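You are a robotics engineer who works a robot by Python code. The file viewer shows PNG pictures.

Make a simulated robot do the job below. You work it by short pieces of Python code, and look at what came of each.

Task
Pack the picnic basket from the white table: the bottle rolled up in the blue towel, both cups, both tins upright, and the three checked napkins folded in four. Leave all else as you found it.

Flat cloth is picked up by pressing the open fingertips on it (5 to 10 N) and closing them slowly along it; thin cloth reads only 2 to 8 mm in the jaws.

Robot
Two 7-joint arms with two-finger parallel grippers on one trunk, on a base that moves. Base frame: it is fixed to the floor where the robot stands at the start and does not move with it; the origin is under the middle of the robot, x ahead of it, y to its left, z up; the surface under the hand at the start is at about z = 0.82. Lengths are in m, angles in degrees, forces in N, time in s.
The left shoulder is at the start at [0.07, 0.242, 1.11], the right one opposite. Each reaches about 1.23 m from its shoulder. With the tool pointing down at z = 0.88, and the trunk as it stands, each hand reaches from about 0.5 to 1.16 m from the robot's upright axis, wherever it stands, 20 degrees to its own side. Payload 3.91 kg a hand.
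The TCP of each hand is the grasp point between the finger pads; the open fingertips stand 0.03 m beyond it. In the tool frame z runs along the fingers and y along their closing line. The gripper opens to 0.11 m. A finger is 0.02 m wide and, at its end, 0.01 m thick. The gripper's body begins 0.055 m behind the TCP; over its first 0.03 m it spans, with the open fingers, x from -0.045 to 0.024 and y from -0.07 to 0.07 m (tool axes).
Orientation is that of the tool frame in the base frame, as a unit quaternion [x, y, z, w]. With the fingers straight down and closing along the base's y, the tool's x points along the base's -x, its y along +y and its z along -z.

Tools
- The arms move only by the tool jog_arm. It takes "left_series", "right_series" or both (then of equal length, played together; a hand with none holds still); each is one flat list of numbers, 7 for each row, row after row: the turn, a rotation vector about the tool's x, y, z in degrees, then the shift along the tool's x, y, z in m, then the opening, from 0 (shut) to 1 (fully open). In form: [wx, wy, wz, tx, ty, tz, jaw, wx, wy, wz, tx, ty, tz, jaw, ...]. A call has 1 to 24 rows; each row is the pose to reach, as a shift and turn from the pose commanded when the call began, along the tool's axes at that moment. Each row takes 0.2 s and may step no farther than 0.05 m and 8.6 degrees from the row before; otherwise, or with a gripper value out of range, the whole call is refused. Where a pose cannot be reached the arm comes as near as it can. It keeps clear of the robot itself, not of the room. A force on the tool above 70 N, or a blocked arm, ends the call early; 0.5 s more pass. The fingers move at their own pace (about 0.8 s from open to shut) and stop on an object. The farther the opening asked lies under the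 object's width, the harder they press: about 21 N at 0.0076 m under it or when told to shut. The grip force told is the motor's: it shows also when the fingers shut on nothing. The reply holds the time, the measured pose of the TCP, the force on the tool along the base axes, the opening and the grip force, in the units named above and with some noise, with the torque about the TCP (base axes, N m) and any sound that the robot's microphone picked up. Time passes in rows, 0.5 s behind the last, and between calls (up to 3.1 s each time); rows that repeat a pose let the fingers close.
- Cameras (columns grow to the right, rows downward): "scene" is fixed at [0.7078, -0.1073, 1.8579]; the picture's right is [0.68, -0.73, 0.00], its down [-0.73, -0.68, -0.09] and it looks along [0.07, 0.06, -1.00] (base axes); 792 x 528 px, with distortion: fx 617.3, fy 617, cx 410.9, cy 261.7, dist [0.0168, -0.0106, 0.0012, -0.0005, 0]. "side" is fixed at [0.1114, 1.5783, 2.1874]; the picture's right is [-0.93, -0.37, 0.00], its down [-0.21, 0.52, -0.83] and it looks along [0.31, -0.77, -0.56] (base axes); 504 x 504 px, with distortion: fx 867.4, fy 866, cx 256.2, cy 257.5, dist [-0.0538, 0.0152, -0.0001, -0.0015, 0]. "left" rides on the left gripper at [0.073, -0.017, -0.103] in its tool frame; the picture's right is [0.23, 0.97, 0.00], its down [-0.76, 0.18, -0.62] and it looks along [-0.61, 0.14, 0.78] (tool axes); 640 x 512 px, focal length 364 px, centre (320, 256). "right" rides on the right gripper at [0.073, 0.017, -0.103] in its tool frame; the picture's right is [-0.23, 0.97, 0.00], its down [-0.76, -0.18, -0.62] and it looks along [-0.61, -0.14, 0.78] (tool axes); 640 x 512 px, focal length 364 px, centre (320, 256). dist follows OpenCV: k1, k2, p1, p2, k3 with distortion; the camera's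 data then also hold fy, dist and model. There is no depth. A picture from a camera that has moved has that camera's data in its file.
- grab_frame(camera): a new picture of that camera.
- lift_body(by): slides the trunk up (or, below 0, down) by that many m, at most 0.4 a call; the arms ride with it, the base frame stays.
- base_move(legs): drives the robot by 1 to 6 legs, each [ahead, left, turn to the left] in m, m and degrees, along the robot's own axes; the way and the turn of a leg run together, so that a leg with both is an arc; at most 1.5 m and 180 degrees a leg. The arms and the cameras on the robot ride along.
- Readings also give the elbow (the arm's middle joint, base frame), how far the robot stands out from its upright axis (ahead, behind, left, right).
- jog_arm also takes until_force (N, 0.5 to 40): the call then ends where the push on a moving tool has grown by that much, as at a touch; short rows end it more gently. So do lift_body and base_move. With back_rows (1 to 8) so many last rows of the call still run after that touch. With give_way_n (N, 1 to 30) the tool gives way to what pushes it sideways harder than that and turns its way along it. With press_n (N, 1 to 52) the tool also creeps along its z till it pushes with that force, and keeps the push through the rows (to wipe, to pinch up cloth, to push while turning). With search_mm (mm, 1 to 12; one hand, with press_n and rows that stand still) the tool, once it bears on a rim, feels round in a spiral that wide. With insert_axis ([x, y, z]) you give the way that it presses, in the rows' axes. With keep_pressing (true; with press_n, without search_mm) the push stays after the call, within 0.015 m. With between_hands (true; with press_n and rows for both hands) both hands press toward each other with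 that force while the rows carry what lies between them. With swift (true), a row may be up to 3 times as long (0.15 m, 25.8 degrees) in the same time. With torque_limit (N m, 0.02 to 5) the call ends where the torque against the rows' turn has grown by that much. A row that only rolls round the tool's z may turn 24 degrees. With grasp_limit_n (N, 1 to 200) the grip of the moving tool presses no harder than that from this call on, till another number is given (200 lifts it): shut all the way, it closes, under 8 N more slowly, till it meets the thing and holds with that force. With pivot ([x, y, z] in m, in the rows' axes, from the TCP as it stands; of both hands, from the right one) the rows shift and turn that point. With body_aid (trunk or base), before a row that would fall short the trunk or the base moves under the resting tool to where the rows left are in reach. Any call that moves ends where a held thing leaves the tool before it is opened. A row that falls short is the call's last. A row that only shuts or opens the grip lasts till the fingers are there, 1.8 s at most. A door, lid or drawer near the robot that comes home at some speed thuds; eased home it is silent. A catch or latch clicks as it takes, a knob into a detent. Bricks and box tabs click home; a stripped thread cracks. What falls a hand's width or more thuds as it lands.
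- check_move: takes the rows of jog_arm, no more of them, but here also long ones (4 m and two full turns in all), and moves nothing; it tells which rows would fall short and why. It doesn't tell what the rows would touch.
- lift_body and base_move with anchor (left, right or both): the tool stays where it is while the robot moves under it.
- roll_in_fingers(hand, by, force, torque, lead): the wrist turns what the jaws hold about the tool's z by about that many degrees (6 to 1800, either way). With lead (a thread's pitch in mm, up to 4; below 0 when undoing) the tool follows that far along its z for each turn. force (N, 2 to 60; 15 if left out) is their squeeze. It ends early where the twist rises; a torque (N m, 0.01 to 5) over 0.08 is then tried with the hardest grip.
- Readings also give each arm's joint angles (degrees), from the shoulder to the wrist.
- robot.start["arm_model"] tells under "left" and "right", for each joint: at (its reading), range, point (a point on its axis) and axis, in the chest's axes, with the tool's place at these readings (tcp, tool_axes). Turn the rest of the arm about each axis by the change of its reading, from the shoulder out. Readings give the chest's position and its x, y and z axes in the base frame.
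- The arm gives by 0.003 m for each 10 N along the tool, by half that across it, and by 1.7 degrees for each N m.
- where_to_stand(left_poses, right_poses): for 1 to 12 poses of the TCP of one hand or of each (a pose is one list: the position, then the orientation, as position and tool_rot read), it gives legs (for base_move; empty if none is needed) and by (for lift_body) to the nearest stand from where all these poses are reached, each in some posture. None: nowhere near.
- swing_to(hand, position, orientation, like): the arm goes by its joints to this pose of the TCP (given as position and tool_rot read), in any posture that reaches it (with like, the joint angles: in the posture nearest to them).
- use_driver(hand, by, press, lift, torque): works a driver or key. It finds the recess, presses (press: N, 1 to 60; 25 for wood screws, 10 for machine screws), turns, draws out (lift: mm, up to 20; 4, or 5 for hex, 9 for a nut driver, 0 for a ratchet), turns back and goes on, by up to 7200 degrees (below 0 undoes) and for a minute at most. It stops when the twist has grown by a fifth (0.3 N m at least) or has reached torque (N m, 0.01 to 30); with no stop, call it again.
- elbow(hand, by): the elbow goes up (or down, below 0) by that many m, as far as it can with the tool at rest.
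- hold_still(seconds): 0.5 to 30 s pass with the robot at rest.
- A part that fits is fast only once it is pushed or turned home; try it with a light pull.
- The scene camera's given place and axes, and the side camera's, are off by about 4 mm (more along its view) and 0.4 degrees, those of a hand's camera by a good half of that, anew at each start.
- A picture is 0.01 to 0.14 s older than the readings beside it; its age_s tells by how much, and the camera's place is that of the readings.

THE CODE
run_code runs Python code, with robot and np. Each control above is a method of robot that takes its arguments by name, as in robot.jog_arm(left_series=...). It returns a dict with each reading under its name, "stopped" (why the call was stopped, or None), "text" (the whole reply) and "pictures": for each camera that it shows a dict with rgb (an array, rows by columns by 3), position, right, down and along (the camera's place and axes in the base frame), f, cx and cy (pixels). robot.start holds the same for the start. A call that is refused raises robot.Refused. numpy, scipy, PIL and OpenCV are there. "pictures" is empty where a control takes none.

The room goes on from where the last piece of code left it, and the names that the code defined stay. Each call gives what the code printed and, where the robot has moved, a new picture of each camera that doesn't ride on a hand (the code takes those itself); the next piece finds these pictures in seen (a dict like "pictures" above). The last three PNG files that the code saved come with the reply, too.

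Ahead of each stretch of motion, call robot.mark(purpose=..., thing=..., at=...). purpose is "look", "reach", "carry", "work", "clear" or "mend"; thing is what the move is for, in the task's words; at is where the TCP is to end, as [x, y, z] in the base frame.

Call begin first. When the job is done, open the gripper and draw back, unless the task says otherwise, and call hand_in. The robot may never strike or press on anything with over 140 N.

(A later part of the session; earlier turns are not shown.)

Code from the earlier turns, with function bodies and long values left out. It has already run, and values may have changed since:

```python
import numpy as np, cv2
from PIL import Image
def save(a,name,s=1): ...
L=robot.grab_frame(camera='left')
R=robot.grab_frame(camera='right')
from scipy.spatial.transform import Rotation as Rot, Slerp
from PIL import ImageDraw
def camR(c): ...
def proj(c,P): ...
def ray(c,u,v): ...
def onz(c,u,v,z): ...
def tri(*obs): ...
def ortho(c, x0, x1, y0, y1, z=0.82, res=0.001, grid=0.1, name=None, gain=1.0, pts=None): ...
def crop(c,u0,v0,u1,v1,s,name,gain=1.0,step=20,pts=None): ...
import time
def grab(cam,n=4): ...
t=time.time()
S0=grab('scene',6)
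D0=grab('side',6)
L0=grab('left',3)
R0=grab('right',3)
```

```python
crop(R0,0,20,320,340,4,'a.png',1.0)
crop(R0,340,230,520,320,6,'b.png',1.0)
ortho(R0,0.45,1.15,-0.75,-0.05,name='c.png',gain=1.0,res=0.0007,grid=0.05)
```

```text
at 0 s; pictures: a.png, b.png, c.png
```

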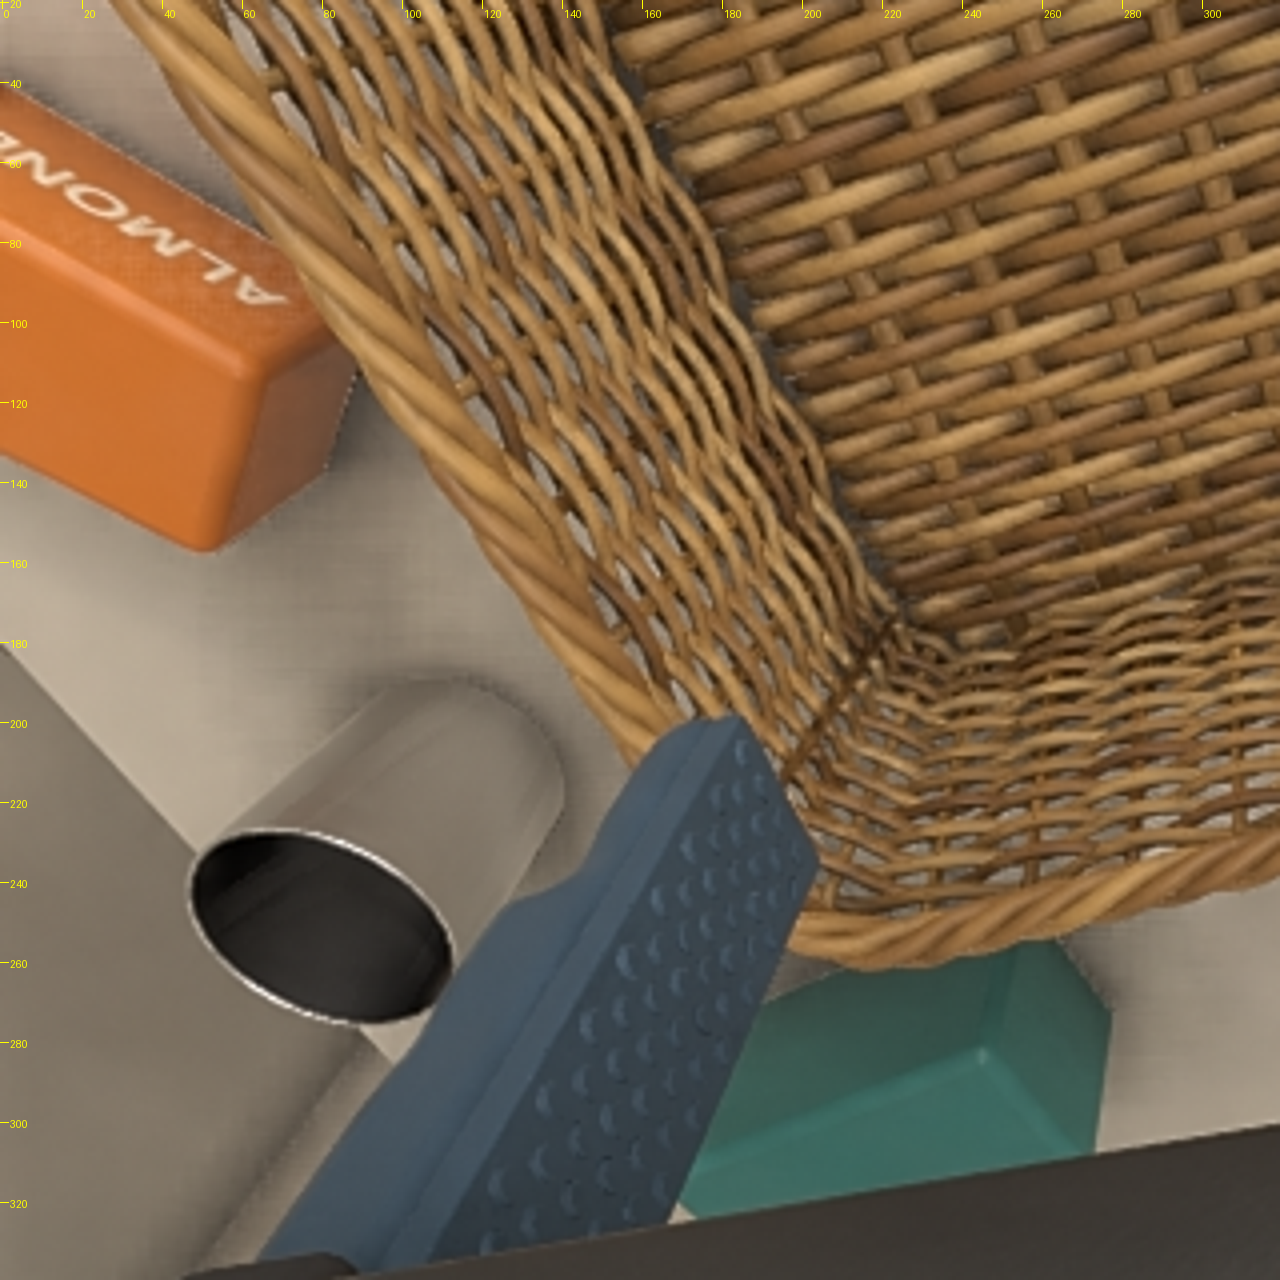

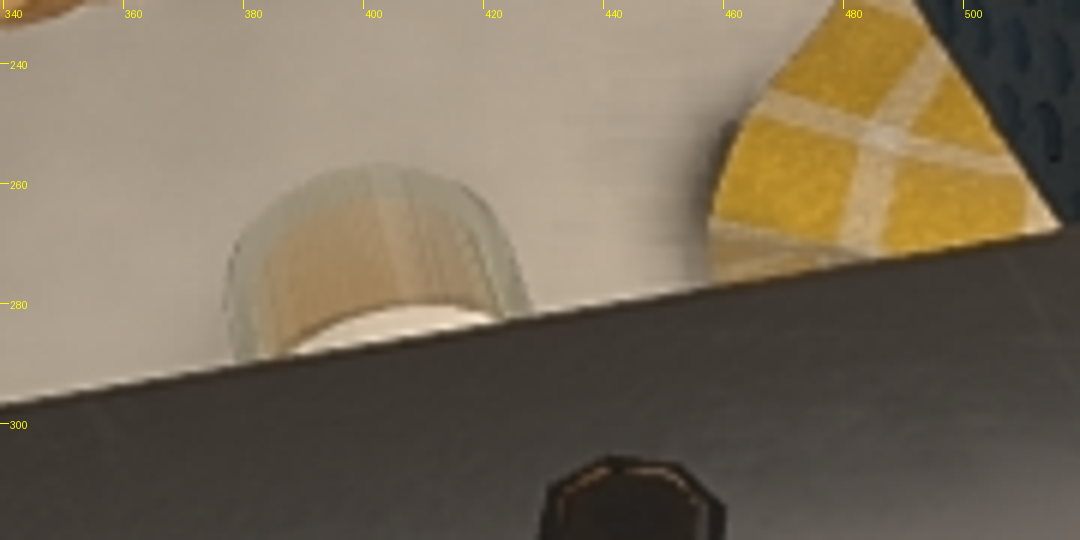

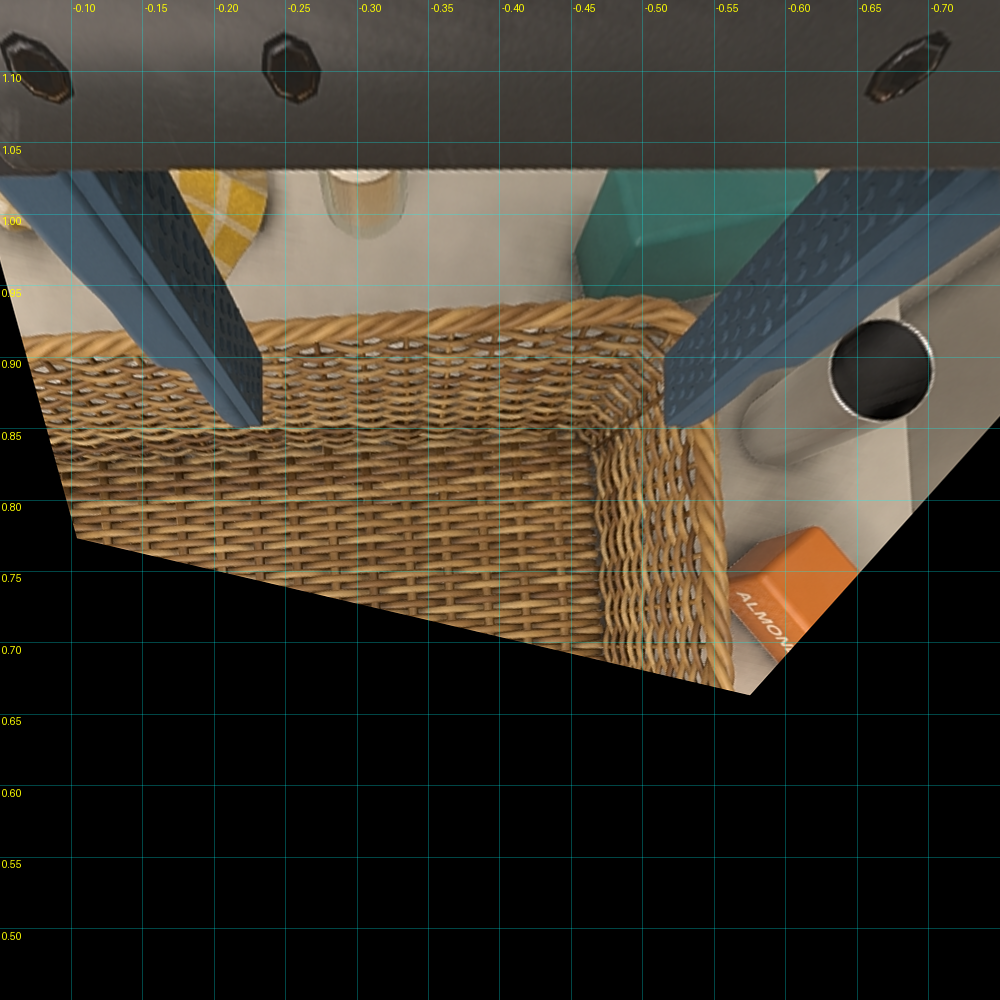

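```python
from scipy.optimize import least_squares
def adj(c,p):
    c2=dict(c); Rm=Rot.from_rotvec(p[3:6]).as_matrix()
    c2['position']=np.asarray(c['position'])+p[:3]
    for k in('right','down','along'): c2[k]=Rm@np.asarray(c[k])
    return c2
cams0={'S':S0,'D':D0,'L':L0,'R':R0}
def pz(k,x,y): return tuple(proj(cams0[k],[x,y,0.82]))
OBS={
 'tFL':({'S':pz('S',.889,.381),'D':pz('D',.909,.382),'L':pz('L',.9008,.3781)},0.002),
 'tFR':({'S':pz('S',.908,.083),'D':pz('D',.925,.081),'L':pz('L',.9169,.0785)},0.002),
 'tNR':({'S':pz('S',.487,.062),'D':pz('D',.505,.065)},0.002),
 'btop':({'S':(678.2,250.6),'D':(204.3,166.0)},None),
 'cup1':({'S':(709.5,468.8),'D':(294.5,181.6),'R':(80,250.8)},None),
 'teal1':({'S':(674.3,372.3),'D':(255.6,199.3),'R':(245,282.5)},None),
 'teal2':({'S':(688.0,344.0),'D':(238.8,198.3)},None),
 'teal3':({'S':(748.3,377.5),'D':(244.5,180.3)},None),
 'teal4':({'S':(734.8,405.3),'D':(260.0,181.5)},None),
 'ycor':({'S':pz('S',.937,-.193),'D':pz('D',.952,-.194)},None),
 'bbase':({'S':pz('S',1.008,-.305),'R':pz('R',1.012,-.304),'D':(207,238.3)},0.0),
}
def bundle(OBS,cams0,zt_prior=(0.82,0.004)):
    ck=list(cams0); pk=list(OBS)
    P0=[tri(*[(cams0[k],*uv) for k,uv in OBS[n][0].items()])[0] for n in pk]
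    def res(x):
        cs={k:adj(cams0[k],x[6*i:6*i+6]) for i,k in enumerate(ck)}
        zt=x[6*len(ck)]; P=x[6*len(ck)+1:].reshape(-1,3); r=[(zt-zt_prior[0])/zt_prior[1]]
        for i,k in enumerate(ck):
            s=1 if k in 'SD' else 0.55
            r+=list(x[6*i:6*i+3]/(0.004*s))+list(x[6*i+3:6*i+6]/np.radians(0.3*s))
        for n,p in zip(pk,P):
            for k,uv in OBS[n][0].items(): r+=list((proj(cs[k],p)-uv)/(0.6 if k in 'SD' else 1.0))
            if OBS[n][1] is not None: r.append((p[2]-zt-OBS[n][1])/0.001)
        return np.array(r)
    s=least_squares(res,np.r_[np.zeros(6*len(ck)),0.82,np.ravel(P0)],x_scale=0.01)
    x=s.x; A={k:x[6*i:6*i+6] for i,k in enumerate(ck)}
    print('cost',s.cost,'zt',x[6*len(ck)])
    for k in ck: print(k,np.round(A[k][:3],4),np.round(np.degrees(A[k][3:]),2))
    P=x[6*len(ck)+1:].reshape(-1,3)
    for n,p in zip(pk,P): print(n,np.round(p,4),[np.round(proj(adj(cams0[k],A[k]),p)-uv,1).tolist() for k,uv in OBS[n][0].items()])
    return A
ADJ=bundle(OBS,cams0)
S=adj(S0,ADJ['S']); D=adj(D0,ADJ['D']); Rr=adj(R0,ADJ['R'])
print('cup2',[np.round(onz(D,380,192.3,z),3) for z in (0.90,0.91)])
print('basket NL',tri((S,303,386),(D,350,294)))
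print('basket FL',tri((S,430,231),(D,227,273)))
for z in (0.92,0.93): print([np.round(onz(D,u,v,z),3) for u,v in [(381,209),(349,296),(226,274)]])
```

```text
cost 7.778159681852861 zt 0.8206173381589043
S [0.0003 0.0006 0.0014] [ 0.05 -0.16 -0.56]
D [-0.001  -0.0035  0.0013] [ 0.05  0.22 -0.14]
L [-0.0009  0.0019 -0.0001] [0.08 0.04 0.08]
R [ 0.0011 -0.001  -0.0009] [-0.06  0.02  0.01]
tFL [0.8973 0.3809 0.8221] [[0.0, -0.1], [0.1, -0.5], [0.6, 0.0]]
tFR [0.9128 0.0824 0.8225] [[-0.1, 0.1], [-0.3, -0.3], [0.1, -0.1]]
tNR [0.4928 0.0656 0.8225] [[0.1, -0.3], [0.5, -0.1]]
btop [ 1.0094 -0.3036  1.0607] [[0.0, -0.0], [0.1, 0.0]]
cup1 [ 0.8482 -0.5935  0.8939] [[-0.0, 0.1], [0.2, 0.2], [0.2, 0.4]]
teal1 [ 0.9247 -0.4646  0.8864] [[0.0, 0.3], [-0.3, -0.0], [0.3, -0.1]]
teal2 [ 0.9728 -0.4523  0.8858] [[-0.1, 0.1], [-0.2, -0.0]]
teal3 [ 0.9952 -0.5524  0.8894] [[-0.0, 0.0], [-0.0, -0.0]]
teal4 [ 0.9487 -0.564   0.889 ] [[0.0, -0.1], [0.1, 0.0]]
ycor [ 0.9399 -0.194   0.8195] [[-0.0, 0.1], [-0.2, -0.0]]
bbase [ 1.01   -0.3064  0.8214] [[0.1, -0.3], [-0.7, -0.3], [0.1, 0.8]]
cup2 [array([ 0.59, -0.62,  0.9 ]), array([ 0.586, -0.603,  0.91 ])]
basket NL (array([ 0.52337385, -0.05774934,  0.93369334]), [array([-1.9,  4.6]), array([-2.9,  0.3])])
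basket FL (array([ 0.82898905, -0.03813073,  0.92778784]), [array([ 0.2, -0.5]), array([0.3, 0. ])])
[array([ 0.556, -0.496,  0.92 ]), array([ 0.522, -0.071,  0.92 ]), array([ 0.835, -0.043,  0.92 ])]
[array([ 0.552, -0.48 ,  0.93 ]), array([ 0.518, -0.058,  0.93 ]), array([ 0.829, -0.03 ,  0.93 ])]
at 0 s; pictures: none, as the robot has not moved
```

```python
from scipy.interpolate import PchipInterpolator
np.set_printoptions(precision=4,suppress=True,linewidth=160)
ZT=0.8205
AM=robot.start['arm_model']
ST=dict(robot.start)
def mkR(z,x):
    z=np.asarray(z,float); z=z/np.linalg.norm(z); x=np.asarray(x,float); x=x-z*(x@z); x/=np.linalg.norm(x)
    return Rot.from_matrix(np.c_[x,np.cross(z,x),z])
def Rax(a,deg):
    a=np.asarray(a,float); return Rot.from_rotvec(a/np.linalg.norm(a)*np.radians(deg))
EX,EY,EZ=np.eye(3)
RD=mkR([0,0,-1],[-1,0,0])
def down(yaw): return Rax(EZ,yaw)*RD
def chest(dz=0,dxy=(0,0)):
    return np.array(ST['chest position'])+[dxy[0],dxy[1],dz], np.array(ST['chest axes']).T
def fk(h,q,ch=None):
    m=AM[h]; Rm=np.eye(3); t=np.zeros(3); pts=[]; axs=[]
    for i in range(7):
        p=np.array(m['point'][i]); a=np.array(m['axis'][i]); a/=np.linalg.norm(a)
        pts.append(Rm@p+t); axs.append(Rm@a)
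        Ri=Rot.from_rotvec(a*np.radians(q[i]-m['at'][i])).as_matrix()
        t=t+Rm@(p-Ri@p); Rm=Rm@Ri
    tcp=Rm@np.array(m['tcp'])+t; Rt=Rm@np.array(m['tool_axes']).T
    cp,cR=ch if ch is not None else chest()
    return cR@tcp+cp, Rot.from_matrix(cR@Rt), np.array(pts)@cR.T+cp, np.array(axs)@cR.T
def ik(h,p,Rt,q0,ch=None,iters=60):
    rg=np.array(AM[h]['range']); q=np.array(q0,float); qn=q.copy()
    for it in range(iters):
        P,Rc,pts,axs=fk(h,q,ch)
        e=np.r_[p-P,0.3*(Rt*Rc.inv()).as_rotvec()]
        if np.linalg.norm(e)<1e-4: break
        J=np.r_[np.cross(axs,P-pts).T,0.3*axs.T]
        w=np.ones(7)
        for _ in range(3):
            Jw=J*w; dq=w*(Jw.T@np.linalg.solve(Jw@Jw.T+1e-4*np.eye(6),e))
            hit=((q+np.degrees(dq)>rg[:,1]-3)&(dq>0))|((q+np.degrees(dq)<rg[:,0]+3)&(dq<0))
            if not hit.any(): break
            w[hit]=0.02
        dq=np.degrees(dq); dq*=min(1,10/max(1e-9,np.abs(dq).max()))
        q=np.clip(q+dq,rg[:,0]+2,rg[:,1]-2)
    return q,np.linalg.norm(e),pts
print(fk('left',ST['left_joint angles'])[0],ST['left_position'],fk('right',ST['right_joint angles'])[0],ST['right_position'])
CMD={h:[np.array(ST[h+'_position']),Rot.from_quat(ST[h+'_tool_rot']),1.0] for h in('left','right')}
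def meas(h): return np.array(ST[h+'_position']),Rot.from_quat(ST[h+'_tool_rot'])
def dense(start,wps,s):
    P=np.array([start[0]]+[w[0] for w in wps],float); J=np.array([start[2]]+[w[2] for w in wps],float)
    Rs=[start[1]]+[w[1] for w in wps]; Rm=Rs[len(Rs)//2]
    V=np.array([(r*Rm.inv()).as_rotvec() for r in Rs])
    f=PchipInterpolator(s,np.c_[P,V,J],axis=0)
    def g(t):
        o=f(t); return o[:,:3],Rot.from_rotvec(o[:,3:6])*Rm,np.clip(o[:,6],0,1)
    return g
def fill(start,wps):
    out=[]; last=start
    for w in wps:
        w=list(w)+[None]*(3-len(w))
        w=[np.array(w[0],float) if w[0] is not None else last[0], w[1] if w[1] is not None else last[1], w[2] if w[2] is not None else last[2]]
        out.append(w); last=w
    return out
def plan(left=None,right=None,v=0.044,w=7.6,ramp=2.0,start=None,nmin=1):
    st=start or CMD
    H={h:fill(st[h],x) for h,x in(('left',left),('right',right)) if x is not None}
    ss={}
    for h,wps in H.items():
        a=[st[h]]+wps
        ss[h]=np.array([max(np.linalg.norm(a[i+1][0]-a[i][0])/v,np.degrees((a[i+1][1]*a[i][1].inv()).magnitude())/w,abs(a[i+1][2]-a[i][2])/0.3,0.05) for i in range(len(wps))])
    if len(H)==2 and len(ss['left'])==len(ss['right']):
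        m=np.maximum(ss['left'],ss['right']); ss={h:m for h in H}
    G={h:dense(st[h],H[h],np.r_[0,np.cumsum(ss[h])]/ss[h].sum()) for h in H}
    t=np.linspace(0,1,801); d=np.full(800,1e-5)
    for h in H:
        P,Rr_,J=G[h](t)
        d=np.maximum(d,np.linalg.norm(np.diff(P,axis=0),axis=1)/v); d=np.maximum(d,np.degrees((Rr_[1:]*Rr_[:-1].inv()).magnitude())/w); d=np.maximum(d,np.abs(np.diff(J))/0.3)
    a=np.r_[0,np.cumsum(d)]; Ltot=a[-1]
    n=max(nmin,int(np.ceil(Ltot+ramp))); 
    k=np.arange(n)+.5; vel=np.minimum(1,np.minimum(k,n-k)/max(ramp,1e-6)); u=np.cumsum(vel)/vel.sum()*Ltot
    tt=np.interp(u,a,t); tt[-1]=1
    out={}
    for h in H:
        P,Rr_,J=G[h](tt); out[h]=[[P[i],Rr_[i],float(J[i])] for i in range(n)]
    return out
def rows(base,poses):
    o=[]
    for p,r,j in poses:
        o+=list(np.degrees((base[1].inv()*r).as_rotvec()))+list(base[1].inv().apply(p-base[0]))+[float(np.clip(j,0,1))]
    return [float(x) for x in o]
def upd(r):
    for k,v_ in r.items():
        if k!='pictures': ST[k]=v_
def show(hs=('left','right')):
    for h in hs:
        p,r=meas(h)
        print(f" {h}: p{p} dcmd{(p-CMD[h][0])*1000}mm dR{np.degrees((r*CMD[h][1].inv()).magnitude()):.1f} F{ST[h+'_wrist_force']} T{ST[h+'_ft_torque']} w{ST[h+'_width']} g{ST[h+'_finger_force']} q{ST[h+'_joint angles']} el{ST[h+'_elbow']}")
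def extra(r):
    keys=('clock','left_','right_','trunk travel','robot x','stands out','chest ')
    return ' | '.join(l for l in r['text'].split('\n') if l.strip() and not l.startswith(keys))
def play(tr,quiet=False,**kw):
    n=len(next(iter(tr.values()))); nc=-(-n//24); edges=np.linspace(0,n,nc+1).round().astype(int)
    for a,b in zip(edges[:-1],edges[1:]):
        r=robot.jog_arm(**{h+'_series':rows(CMD[h],tr[h][a:b]) for h in tr},**kw); upd(r)
        for h in tr: CMD[h]=list(tr[h][b-1])
        e=extra(r)
        if r['stopped'] or 'press_n' in kw or 'give_way_n' in kw:
            for h in tr: CMD[h][0],CMD[h][1]=meas(h)
        if not quiet or r['stopped']: print(f"t={r['clock']} rows={b-a} stopped={r['stopped']} :: {e}")
        if r['stopped']: break
    if not quiet: show(tuple(tr))
    return r
def move(left=None,right=None,v=0.044,w=7.6,ramp=2.0,nmin=1,hold=0,quiet=False,**kw):
    tr=plan(left,right,v,w,ramp,nmin=nmin)
    for h in tr: tr[h]+= [tr[h][-1]]*hold
    return play(tr,quiet,**kw)
def check(tr):
    n=len(next(iter(tr.values()))); idx=np.unique(np.linspace(0,n-1,min(n,24)).round().astype(int))
    r=robot.check_move(**{h+'_series':rows(CMD[h],[tr[h][i] for i in idx]) for h in tr}); print(n,'rows;',r['text']); return r
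def simq(h,poses,q0=None,ch=None,every=1,pr=True):
    q=np.array(q0 if q0 is not None else ST[h+'_joint angles'],float)
    for i,(p,r,*_) in enumerate(poses):
        q,e,pts=ik(h,np.array(p,float),r,q,ch)
        if pr and (i%every==0 or i==len(poses)-1): print(i,np.round(p,3),'e%.4f'%e,q.round(0),'el',pts[3].round(2),'wr',pts[5].round(2))
    return q
# bottle grasp
BOT=np.array([1.0095,-0.305,ZT]); al=15; yw=np.radians(20)
dh=np.array([np.sin(yw),-np.cos(yw),0]); zg=dh*np.cos(np.radians(al))-EZ*np.sin(np.radians(al))
Rg=mkR(zg,EZ); Gp=BOT+EZ*0.10-zg*0.012
Rl=Rax(EX,al)*down(90); print(Rl.as_matrix().T)
for dz in (0,0.12,0.2):
    print('dz',dz); ch=chest(dz)
    q=simq('left',[(np.array([0.8,0.05,1.05]),down(45)),(Gp-zg*0.09,Rg),(Gp,Rg),(np.array([0.9,-0.1,1.1]),Rg),(np.array([0.66,0.23,0.87]),Rl),(np.array([0.505,0.32,0.85]),down(90))],ch=ch)
    for x in(0.66,0.9):
        simq('left',[(np.array([x,0.24,0.853])+Rax(EY,a).apply([0,0,0.027]),Rax(EY,a)*down(90)) for a in(0,-40,0,20,40)],q0=q,ch=ch,every=4)
    simq('right',[(np.array([0.6,-0.1,1.0]),down(0)),(np.array([0.505,0.11,0.85]),down(0)),(np.array([0.505,0.11,0.85]),down(-90))],ch=ch)
```

```text
[0.5976 0.2089 1.1125] [0.6071, 0.208, 1.1067] [ 0.7637 -0.3514  1.0607] [0.773, -0.3512, 1.0534]
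[[-0.     -0.9659 -0.2588]
 [-1.      0.      0.    ]
 [ 0.      0.2588 -0.9659]]
dz 0
0 [0.8  0.05 1.05] e0.0000 [104.  30. -95.  94. -78.  91. -72.] el [0.54 0.48 1.22] wr [0.8  0.05 1.24]
1 [ 0.976 -0.212  0.947] e0.0000 [ 74.  14. -76.  70. -67.  25. -43.] el [0.59 0.34 0.97] wr [ 0.91 -0.04  1.  ]
2 [ 1.006 -0.294  0.924] e0.0000 [ 73.   3. -73.  55. -65.  27. -50.] el [0.59 0.23 0.96] wr [ 0.94 -0.12  0.97]
3 [ 0.9 -0.1  1.1] e0.0001 [ 86.  30. -80.  90. -69.  25. -25.] el [0.56 0.48 1.08] wr [0.84 0.07 1.15]
4 [0.66 0.23 0.87] e0.0000 [ 107.   46. -117.  119.  -92.   86.  -20.] el [0.46 0.61 1.21] wr [0.66 0.18 1.05]
5 [0.505 0.32  0.85 ] e0.0000 [ 107.   72. -118.  138.  -96.   78.  -25.] el [0.27 0.75 1.15] wr [0.51 0.32 1.04]
0 [0.66 0.24 0.88] e0.0001 [ 106.   53. -114.  119.  -87.   76.  -27.] el [0.41 0.66 1.19] wr [0.66 0.24 1.07]
4 [0.677 0.24  0.874] e0.0000 [ 102.   43. -116.   99.  -53.   97.  -41.] el [0.48 0.59 1.18] wr [0.8  0.24 1.02]
0 [0.9  0.24 0.88] e0.0000 [ 101.   37. -111.   83.  -80.   77.  -47.] el [0.52 0.54 1.18] wr [0.9  0.24 1.07]
4 [0.917 0.24  0.874] e0.0000 [  95.   22. -115.   50.  -54.  112.  -64.] el [0.58 0.41 1.14] wr [1.04 0.24 1.02]
0 [ 0.6 -0.1  1. ] e0.0000 [100.  43. -92. 124. -81.  90. -99.] el [ 0.48 -0.59  1.18] wr [ 0.6  -0.1   1.19]
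1 [0.505 0.11  0.85 ] e0.0000 [ 91.  18. -99. 123. -94.  82. -75.] el [ 0.6  -0.38  1.11] wr [0.5  0.11 1.04]
2 [0.505 0.11  0.85 ] e0.0001 [ 88.  19. -97. 123. -95.  85.  15.] el [ 0.59 -0.38  1.09] wr [0.51 0.11 1.04]
dz 0.12
0 [0.8  0.05 1.05] e0.0000 [ 97.  30. -98.  95. -85.  85. -70.] el [0.55 0.48 1.28] wr [0.8  0.05 1.24]
1 [ 0.976 -0.212  0.947] e0.0000 [ 64.  11. -71.  65. -66.  26. -55.] el [0.56 0.31 1.01] wr [ 0.91 -0.04  1.  ]
2 [ 1.006 -0.294  0.924] e0.0000 [ 64.  -1. -67.  48. -64.  29. -65.] el [0.56 0.2  1.01] wr [ 0.94 -0.12  0.97]
3 [ 0.9 -0.1  1.1] e0.0000 [ 76.  30. -79.  90. -71.  22. -32.] el [0.55 0.48 1.12] wr [0.84 0.07 1.15]
4 [0.66 0.23 0.87] e0.0000 [  98.   44. -121.  115. -101.   79.  -17.] el [0.48 0.59 1.27] wr [0.66 0.18 1.05]
5 [0.505 0.32  0.85 ] e0.0000 [  97.   68. -125.  133. -108.   68.  -22.] el [0.3  0.73 1.24] wr [0.51 0.32 1.04]
0 [0.66 0.24 0.88] e0.0001 [  98.   51. -119.  117.  -96.   68.  -25.] el [0.43 0.64 1.26] wr [0.66 0.24 1.07]
4 [0.677 0.24  0.874] e0.0000 [  95.   41. -120.   95.  -58.   90.  -45.] el [0.5  0.57 1.25] wr [0.8  0.24 1.02]
0 [0.9  0.24 0.88] e0.0000 [  94.   35. -114.   80.  -83.   69.  -48.] el [0.53 0.53 1.25] wr [0.9  0.24 1.07]
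4 [0.917 0.24  0.874] e0.0000 [  87.   19. -117.   44.  -56.  106.  -68.] el [0.59 0.39 1.19] wr [1.04 0.24 1.02]
0 [ 0.6 -0.1  1. ] e0.0000 [ 92.  43. -97. 125. -92.  84. -99.] el [ 0.49 -0.59  1.24] wr [ 0.6  -0.1   1.19]
1 [0.505 0.11  0.85 ] e0.0000 [  81.   18. -104.  119. -106.   80.  -76.] el [ 0.59 -0.37  1.14] wr [0.5  0.11 1.04]
2 [0.505 0.11  0.85 ] e0.0001 [  72.   19.  -96.  119. -110.   88.   11.] el [ 0.57 -0.39  1.07] wr [0.51 0.11 1.04]
dz 0.2
0 [0.8  0.05 1.05] e0.0000 [  92.   30. -100.   95.  -89.   81.  -70.] el [0.56 0.48 1.32] wr [0.8  0.05 1.24]
1 [ 0.976 -0.212  0.947] e0.0001 [ 58.   8. -67.  59. -64.  28. -66.] el [0.54 0.29 1.04] wr [ 0.91 -0.04  1.  ]
2 [ 1.006 -0.294  0.924] e0.0000 [ 59.  -5. -61.  39. -61.  32. -77.] el [0.54 0.17 1.05] wr [ 0.94 -0.12  0.97]
3 [ 0.9 -0.1  1.1] e0.0000 [ 69.  29. -77.  88. -70.  21. -39.] el [0.53 0.47 1.14] wr [0.84 0.07 1.15]
4 [0.66 0.23 0.87] e0.0000 [  88.   44. -117.  112. -108.   78.  -17.] el [0.48 0.59 1.28] wr [0.66 0.18 1.05]
5 [0.505 0.32  0.85 ] e0.0000 [  85.   66. -121.  129. -116.   65.  -21.] el [0.32 0.72 1.27] wr [0.51 0.32 1.04]
0 [0.66 0.24 0.88] e0.0000 [  88.   50. -115.  113. -103.   66.  -24.] el [0.44 0.64 1.28] wr [0.66 0.24 1.07]
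4 [0.677 0.24  0.874] e0.0000 [  79.   42. -106.   91.  -69.   94.  -44.] el [0.49 0.58 1.22] wr [0.8  0.24 1.02]
0 [0.9  0.24 0.88] e0.0000 [  86.   35. -110.   76.  -88.   67.  -48.] el [0.53 0.52 1.26] wr [0.9  0.24 1.07]
4 [0.917 0.24  0.874] e0.0000 [  80.   16. -113.   36.  -62.  105.  -72.] el [0.59 0.36 1.2 ] wr [1.04 0.24 1.02]
0 [ 0.6 -0.1  1. ] e0.0000 [  87.   42. -101.  123.  -99.   80.  -98.] el [ 0.49 -0.58  1.28] wr [ 0.6  -0.1   1.19]
1 [0.505 0.11  0.85 ] e0.0000 [  75.   18. -107.  115. -113.   78.  -78.] el [ 0.57 -0.37  1.16] wr [0.5  0.11 1.04]
2 [0.505 0.11  0.85 ] e0.0001 [  63.   20.  -95.  115. -119.   89.    7.] el [ 0.53 -0.39  1.07] wr [0.5  0.11 1.04]
at 0 s; pictures: none, as the robot has not moved
```

```python
al=22; yw=np.radians(12)
dh=np.array([np.sin(yw),-np.cos(yw),0]); zg=dh*np.cos(np.radians(al))-EZ*np.sin(np.radians(al))
Rg=mkR(zg,EZ); Gp=BOT+EZ*0.10-zg*0.014
Rl=Rax(EX,al)*down(90)
ps=[[np.array([0.8,0.05,1.05]),down(45),1],[Gp-zg*0.10,Rg,1],[Gp,Rg,1],[Gp+[-0.03,0.1,0.16],Rg,1],[np.array([0.66,0.23,0.87]),Rl,1],[np.array([0.505,0.32,0.85]),down(90),1]]
for x in(0.66,0.9):
    for a in(-40,0,40): ps.append([np.array([x,0.24,0.853])+Rax(EY,a).apply([0,0,0.027]),Rax(EY,a)*down(90),1])
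r=robot.check_move(left_series=rows(CMD['left'],ps)); print(r['text']); print(r.keys())
ps=[[np.array([0.6,-0.1,1.05]),down(0),1],[np.array([0.505,0.11,0.95]),down(45),1],[np.array([0.505,0.11,0.85]),down(90),1],[np.array([0.6,0.11,1.0]),down(90),1],[np.array([0.75,0.11,0.9]),Rax(EY,40)*down(90),1]]
r=robot.check_move(right_series=rows(CMD['right'],ps)); print(r['text'])
simq('right',ps)
```

```text
every row is in reach
dict_keys(['stopped', 'text', 'every row is in reach', 'pictures'])
right hand would fall short: row 4, 5 (row 4: the arm would meet the other arm; short by 0.069 m and 0.0 degrees; another posture of the arm reaches the last pose; with body_aid the robot looks for a place from which the rows are in reach)
0 [ 0.6  -0.1   1.05] e0.0000 [ 103.   43.  -90.  123.  -77.   93. -100.] el [ 0.48 -0.58  1.21] wr [ 0.6  -0.1   1.24]
1 [0.505 0.11  0.95 ] e0.0000 [  96.   19.  -92.  123.  -85.   87. -121.] el [ 0.59 -0.38  1.16] wr [0.5  0.11 1.14]
2 [0.505 0.11  0.85 ] e0.0000 [  90.   18.  -98.  123.  -95.   83. -165.] el [ 0.59 -0.38  1.1 ] wr [0.5  0.11 1.04]
3 [0.6  0.11 1.  ] e0.0293 [  93.   19.  -84.  114.  -86.   96. -170.] el [ 0.59 -0.38  1.14] wr [0.58 0.11 1.19]
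4 [0.75 0.11 0.9 ] e0.1179 [  69.   11.  -64.   83.  -71.  113. -170.] el [ 0.58 -0.32  0.93] wr [0.82 0.1  1.06]
at 0 s; pictures: scene, side
```

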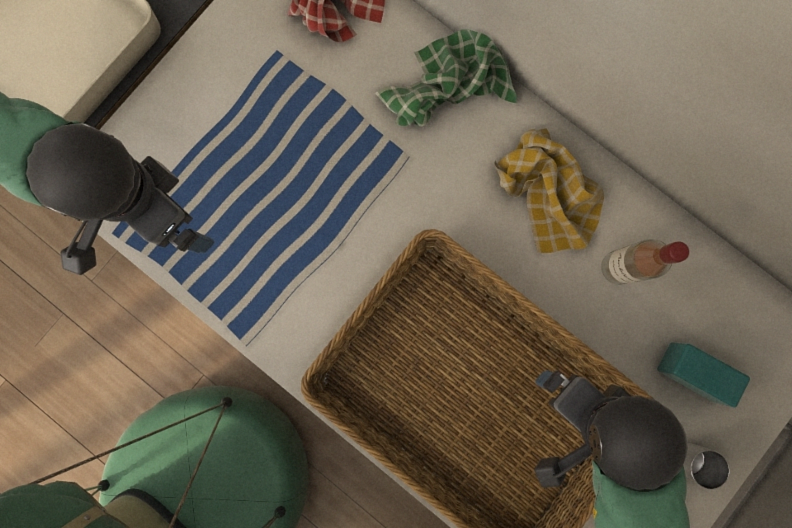

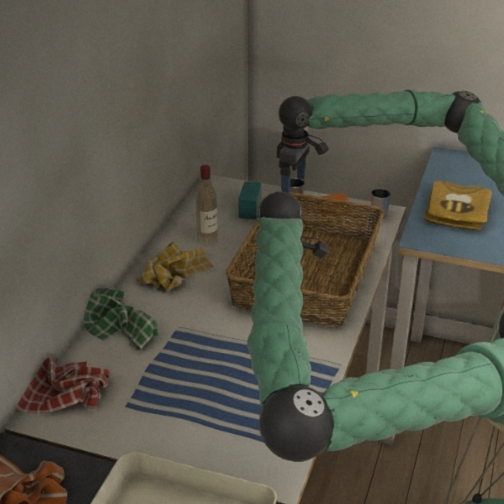

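```python
def gcam(cam,n=3):
    c=grab(cam,n)
    if cam=='scene': return adj(c,ADJ['S'])
    if cam=='side': return adj(c,ADJ['D'])
    return c
pre=Gp-zg*0.10
Rmid=Slerp([0,1],Rot.concatenate([CMD['left'][1],Rg]))(0.55)
tr=plan(left=[(np.array([0.82,0.03,1.05]),Rmid,0.95),(pre,Rg,0.9)])
check(tr); simq('left',tr['left'],every=4)
robot.mark(purpose='reach',thing='bottle',at=Gp.tolist())
play(tr)
c=gcam('left')
ring=[BOT+[0.03*np.cos(a),0.03*np.sin(a),z] for a in np.linspace(0,2*np.pi,16,endpoint=False) for z in(0,0.1)]
crop(c,0,0,640,512,2,'a.png',1.2,step=40,pts=ring)
print(ST['chest position'])
```

```text
18 rows; every row is in reach
0 [0.613 0.204 1.106] e0.0000 [ 108.   53.  -89.  121.  -72.   97. -109.] el [0.41 0.65 1.22] wr [0.62 0.21 1.3 ]
4 [0.706 0.139 1.086] e0.0000 [102.  46. -88. 106. -63.  87. -96.] el [0.46 0.61 1.19] wr [0.74 0.19 1.27]
8 [0.803 0.048 1.056] e0.0000 [ 95.  38. -87.  92. -56.  73. -82.] el [0.52 0.54 1.15] wr [0.83 0.16 1.21]
12 [ 0.898 -0.066  1.015] e0.0000 [ 88.  27. -85.  79. -51.  54. -68.] el [0.57 0.46 1.1 ] wr [0.91 0.09 1.13]
16 [ 0.982 -0.193  0.967] e0.0000 [ 83.  14. -85.  64. -49.  36. -56.] el [0.6  0.34 1.04] wr [ 0.95 -0.02  1.04]
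17 [ 0.988 -0.202  0.963] e0.0000 [ 82.  13. -85.  63. -49.  35. -55.] el [0.6  0.33 1.04] wr [ 0.95 -0.03  1.03]
t=4.9 rows=18 stopped=None :: left joints allow a turn about the tool's z of: [120.0, -280.0]
 left: p[ 0.9868 -0.2008  0.9648] dcmd[-0.724   0.8108  1.5948]mm dR0.2 F[0.1, 0.7, 0.0] T[-0.04, -0.01, -0.03] w0.101 g0.0 q[83.0, 14.5, -84.9, 66.2, -49.5, 34.0, -53.8] el[0.599, 0.342, 1.0501]
[0.0122, -0.0033, 1.1104]
at 5 s; pictures: scene, side, a.png
```

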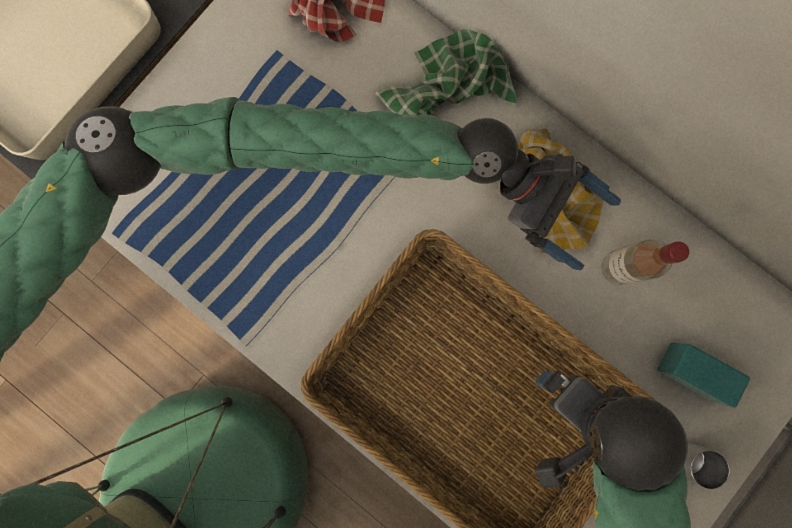

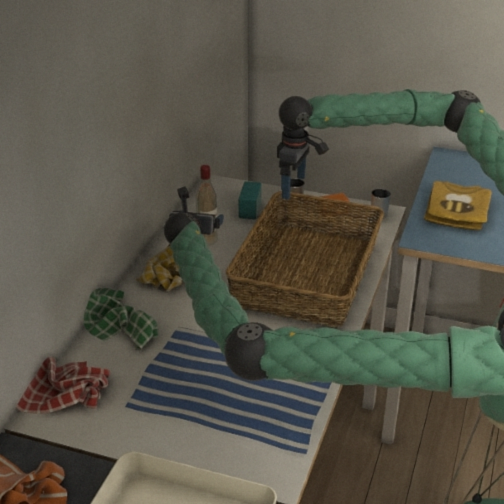

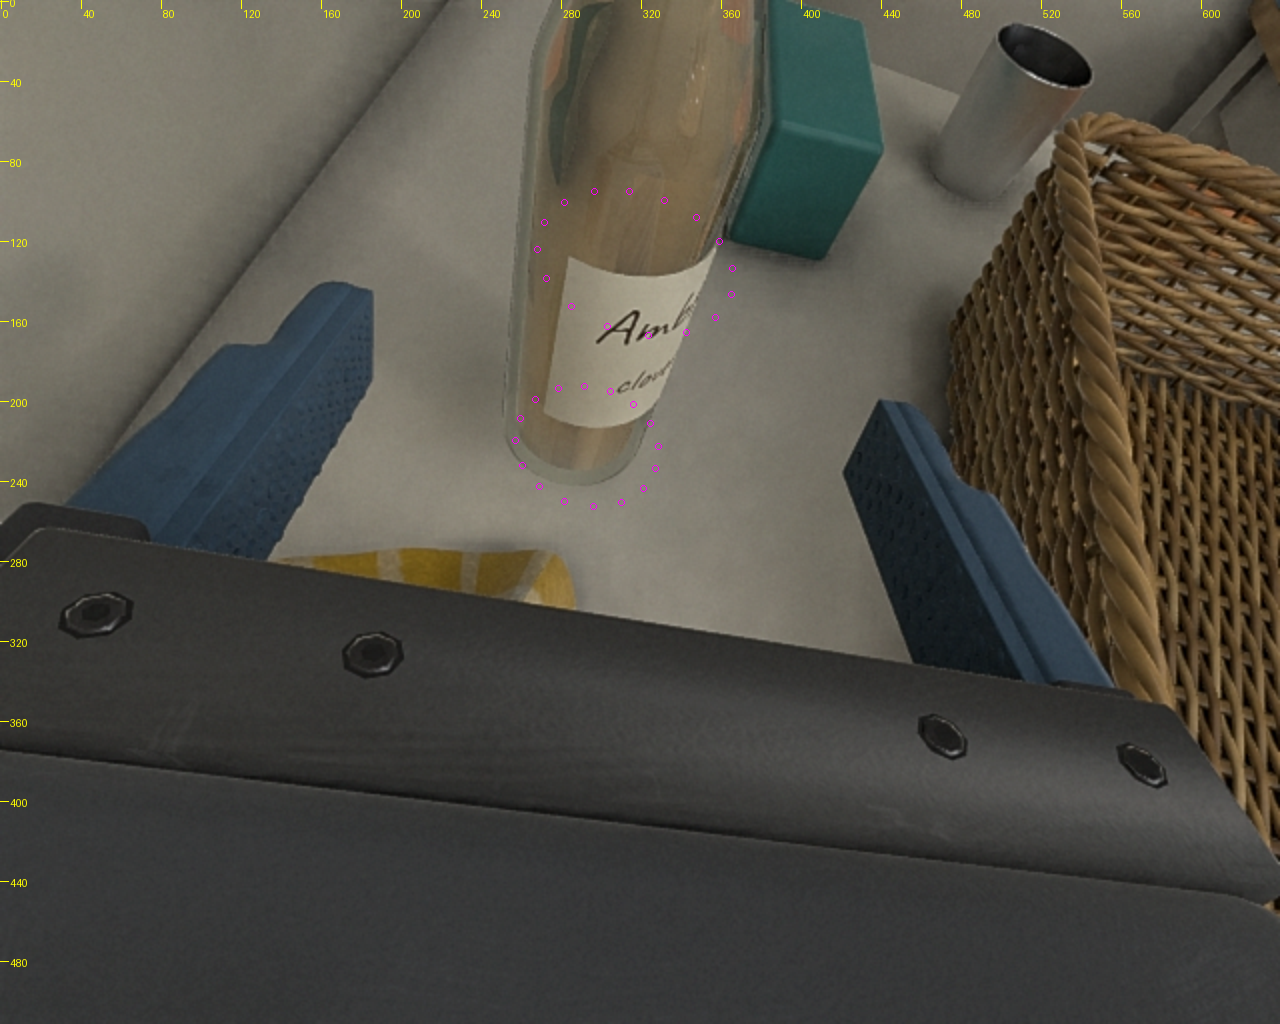

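```python
def fitcyl(obs,x0):
    def res(x):
        r=[]
        for c_,u,v in obs:
            d=ray(c_,u,v)[:2]; d/=np.linalg.norm(d); o=x[:2]-c_['position'][:2]
            r.append(abs(d[0]*o[1]-d[1]*o[0])-x[2])
        return np.array(r)*1000
    s=least_squares(res,x0); return s.x,s.fun
Lb=c
obs=[(Lb,251,205),(Lb,258,110),(Lb,264.5,40),(Lb,326,205),(Lb,359,122),(Lb,381,60),(S,627,244.8),(S,640,240.5),(S,630,281.8),(S,650,278),(D,196.3,210),(D,216.6,210),(Rr,376.8,280),(Rr,427,279)]
print(fitcyl(obs,[1.01,-0.305,0.03]))
print(fitcyl(obs[:6]+obs[-2:],[1.01,-0.305,0.03]))
print(tri((S,678.2,250.6),(D,204.3,166.0)))
print('label top',tri((Lb,284,128),(D,199.8,211)),'label bottom',tri((Lb,271.5,205),(D,200.3,231)))
print('cup1',tri((Lb,521.5,27.5),(S,709.5,468.8),(Rr,80,250.8)))
print('teal',tri((Lb,439,73.5),(S,674.3,372.3),(Rr,245,282.5)))
```

```text
(array([ 1.0161, -0.3085,  0.0291]), array([ 1.6899,  2.0719,  1.6069, -2.1466, -1.2949, -2.0983,  0.4678,  0.2019,  0.5272,  0.0019, -6.371 ,  5.0832, -1.4514,  1.7113]))
(array([ 1.0177, -0.3068,  0.029 ]), array([-0.2245,  0.1552, -0.307 , -0.4453,  0.3984, -0.3974,  0.3474,  0.4731]))
(array([ 1.0094, -0.3037,  1.0608]), [array([ 0.1, -0. ]), array([ 0.1, -0. ])])
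label top (array([ 1.0303, -0.3066,  0.9107]), [array([ 0.8, -0.7]), array([-0.1,  0.1])]) label bottom (array([ 1.0248, -0.2898,  0.8544]), [array([ 2.9, -1. ]), array([-0.7,  0.3])])
cup1 (array([ 0.8517, -0.5971,  0.8925]), [array([2.2, 5.7]), array([ 2.8, -0.2]), array([-0.1,  3. ])])
teal (array([ 0.9291, -0.4673,  0.8846]), [array([3.1, 6.4]), array([ 2.7, -0.8]), array([-0.5,  2.3])])
at 5 s; pictures: none, as the robot has not moved
```

```python
def tips(h,w=None,pose=None):
    p,r=pose or meas(h); w=ST[h+'_width'] if w is None else w
    return np.array([p+r.apply([sx*0.01,sy*w/2,0.03]) for sy in(-1,1) for sx in(-1,1)])
S1=grab('scene',4); D1=grab('side',4)
tp=tips('left'); tpr=tips('right')
I1=crop(adj(S1,ADJ['S']),540,160,640,290,7,None,1.4,pts=tp)
I2=crop(Lb,140,120,220,210,8,None,1.4,pts=tp); I3=crop(Lb,400,180,480,270,8,None,1.4,pts=tp)
I4=crop(R0,150,180,230,260,8,None,1.2,pts=tpr); I5=crop(R0,440,120,520,200,8,None,1.2,pts=tpr)
def montage(ims,name,cols=None):
    cols=cols or len(ims); w=max(i.width for i in ims); h=max(i.height for i in ims); rws=-(-len(ims)//cols)
    M=Image.new('RGB',(w*cols,h*rws))
    for k,i in enumerate(ims): M.paste(i,((k%cols)*w,(k//cols)*h))
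    M.save(name)
I6=crop(adj(S1,ADJ['S']),520,350,600,420,8,None,1.4,pts=tpr)
montage([I1,I6],'a.png'); montage([I2,I3],'b.png'); montage([I4,I5],'c.png')
```

```text
at 5 s; pictures: a.png, b.png, c.png
```

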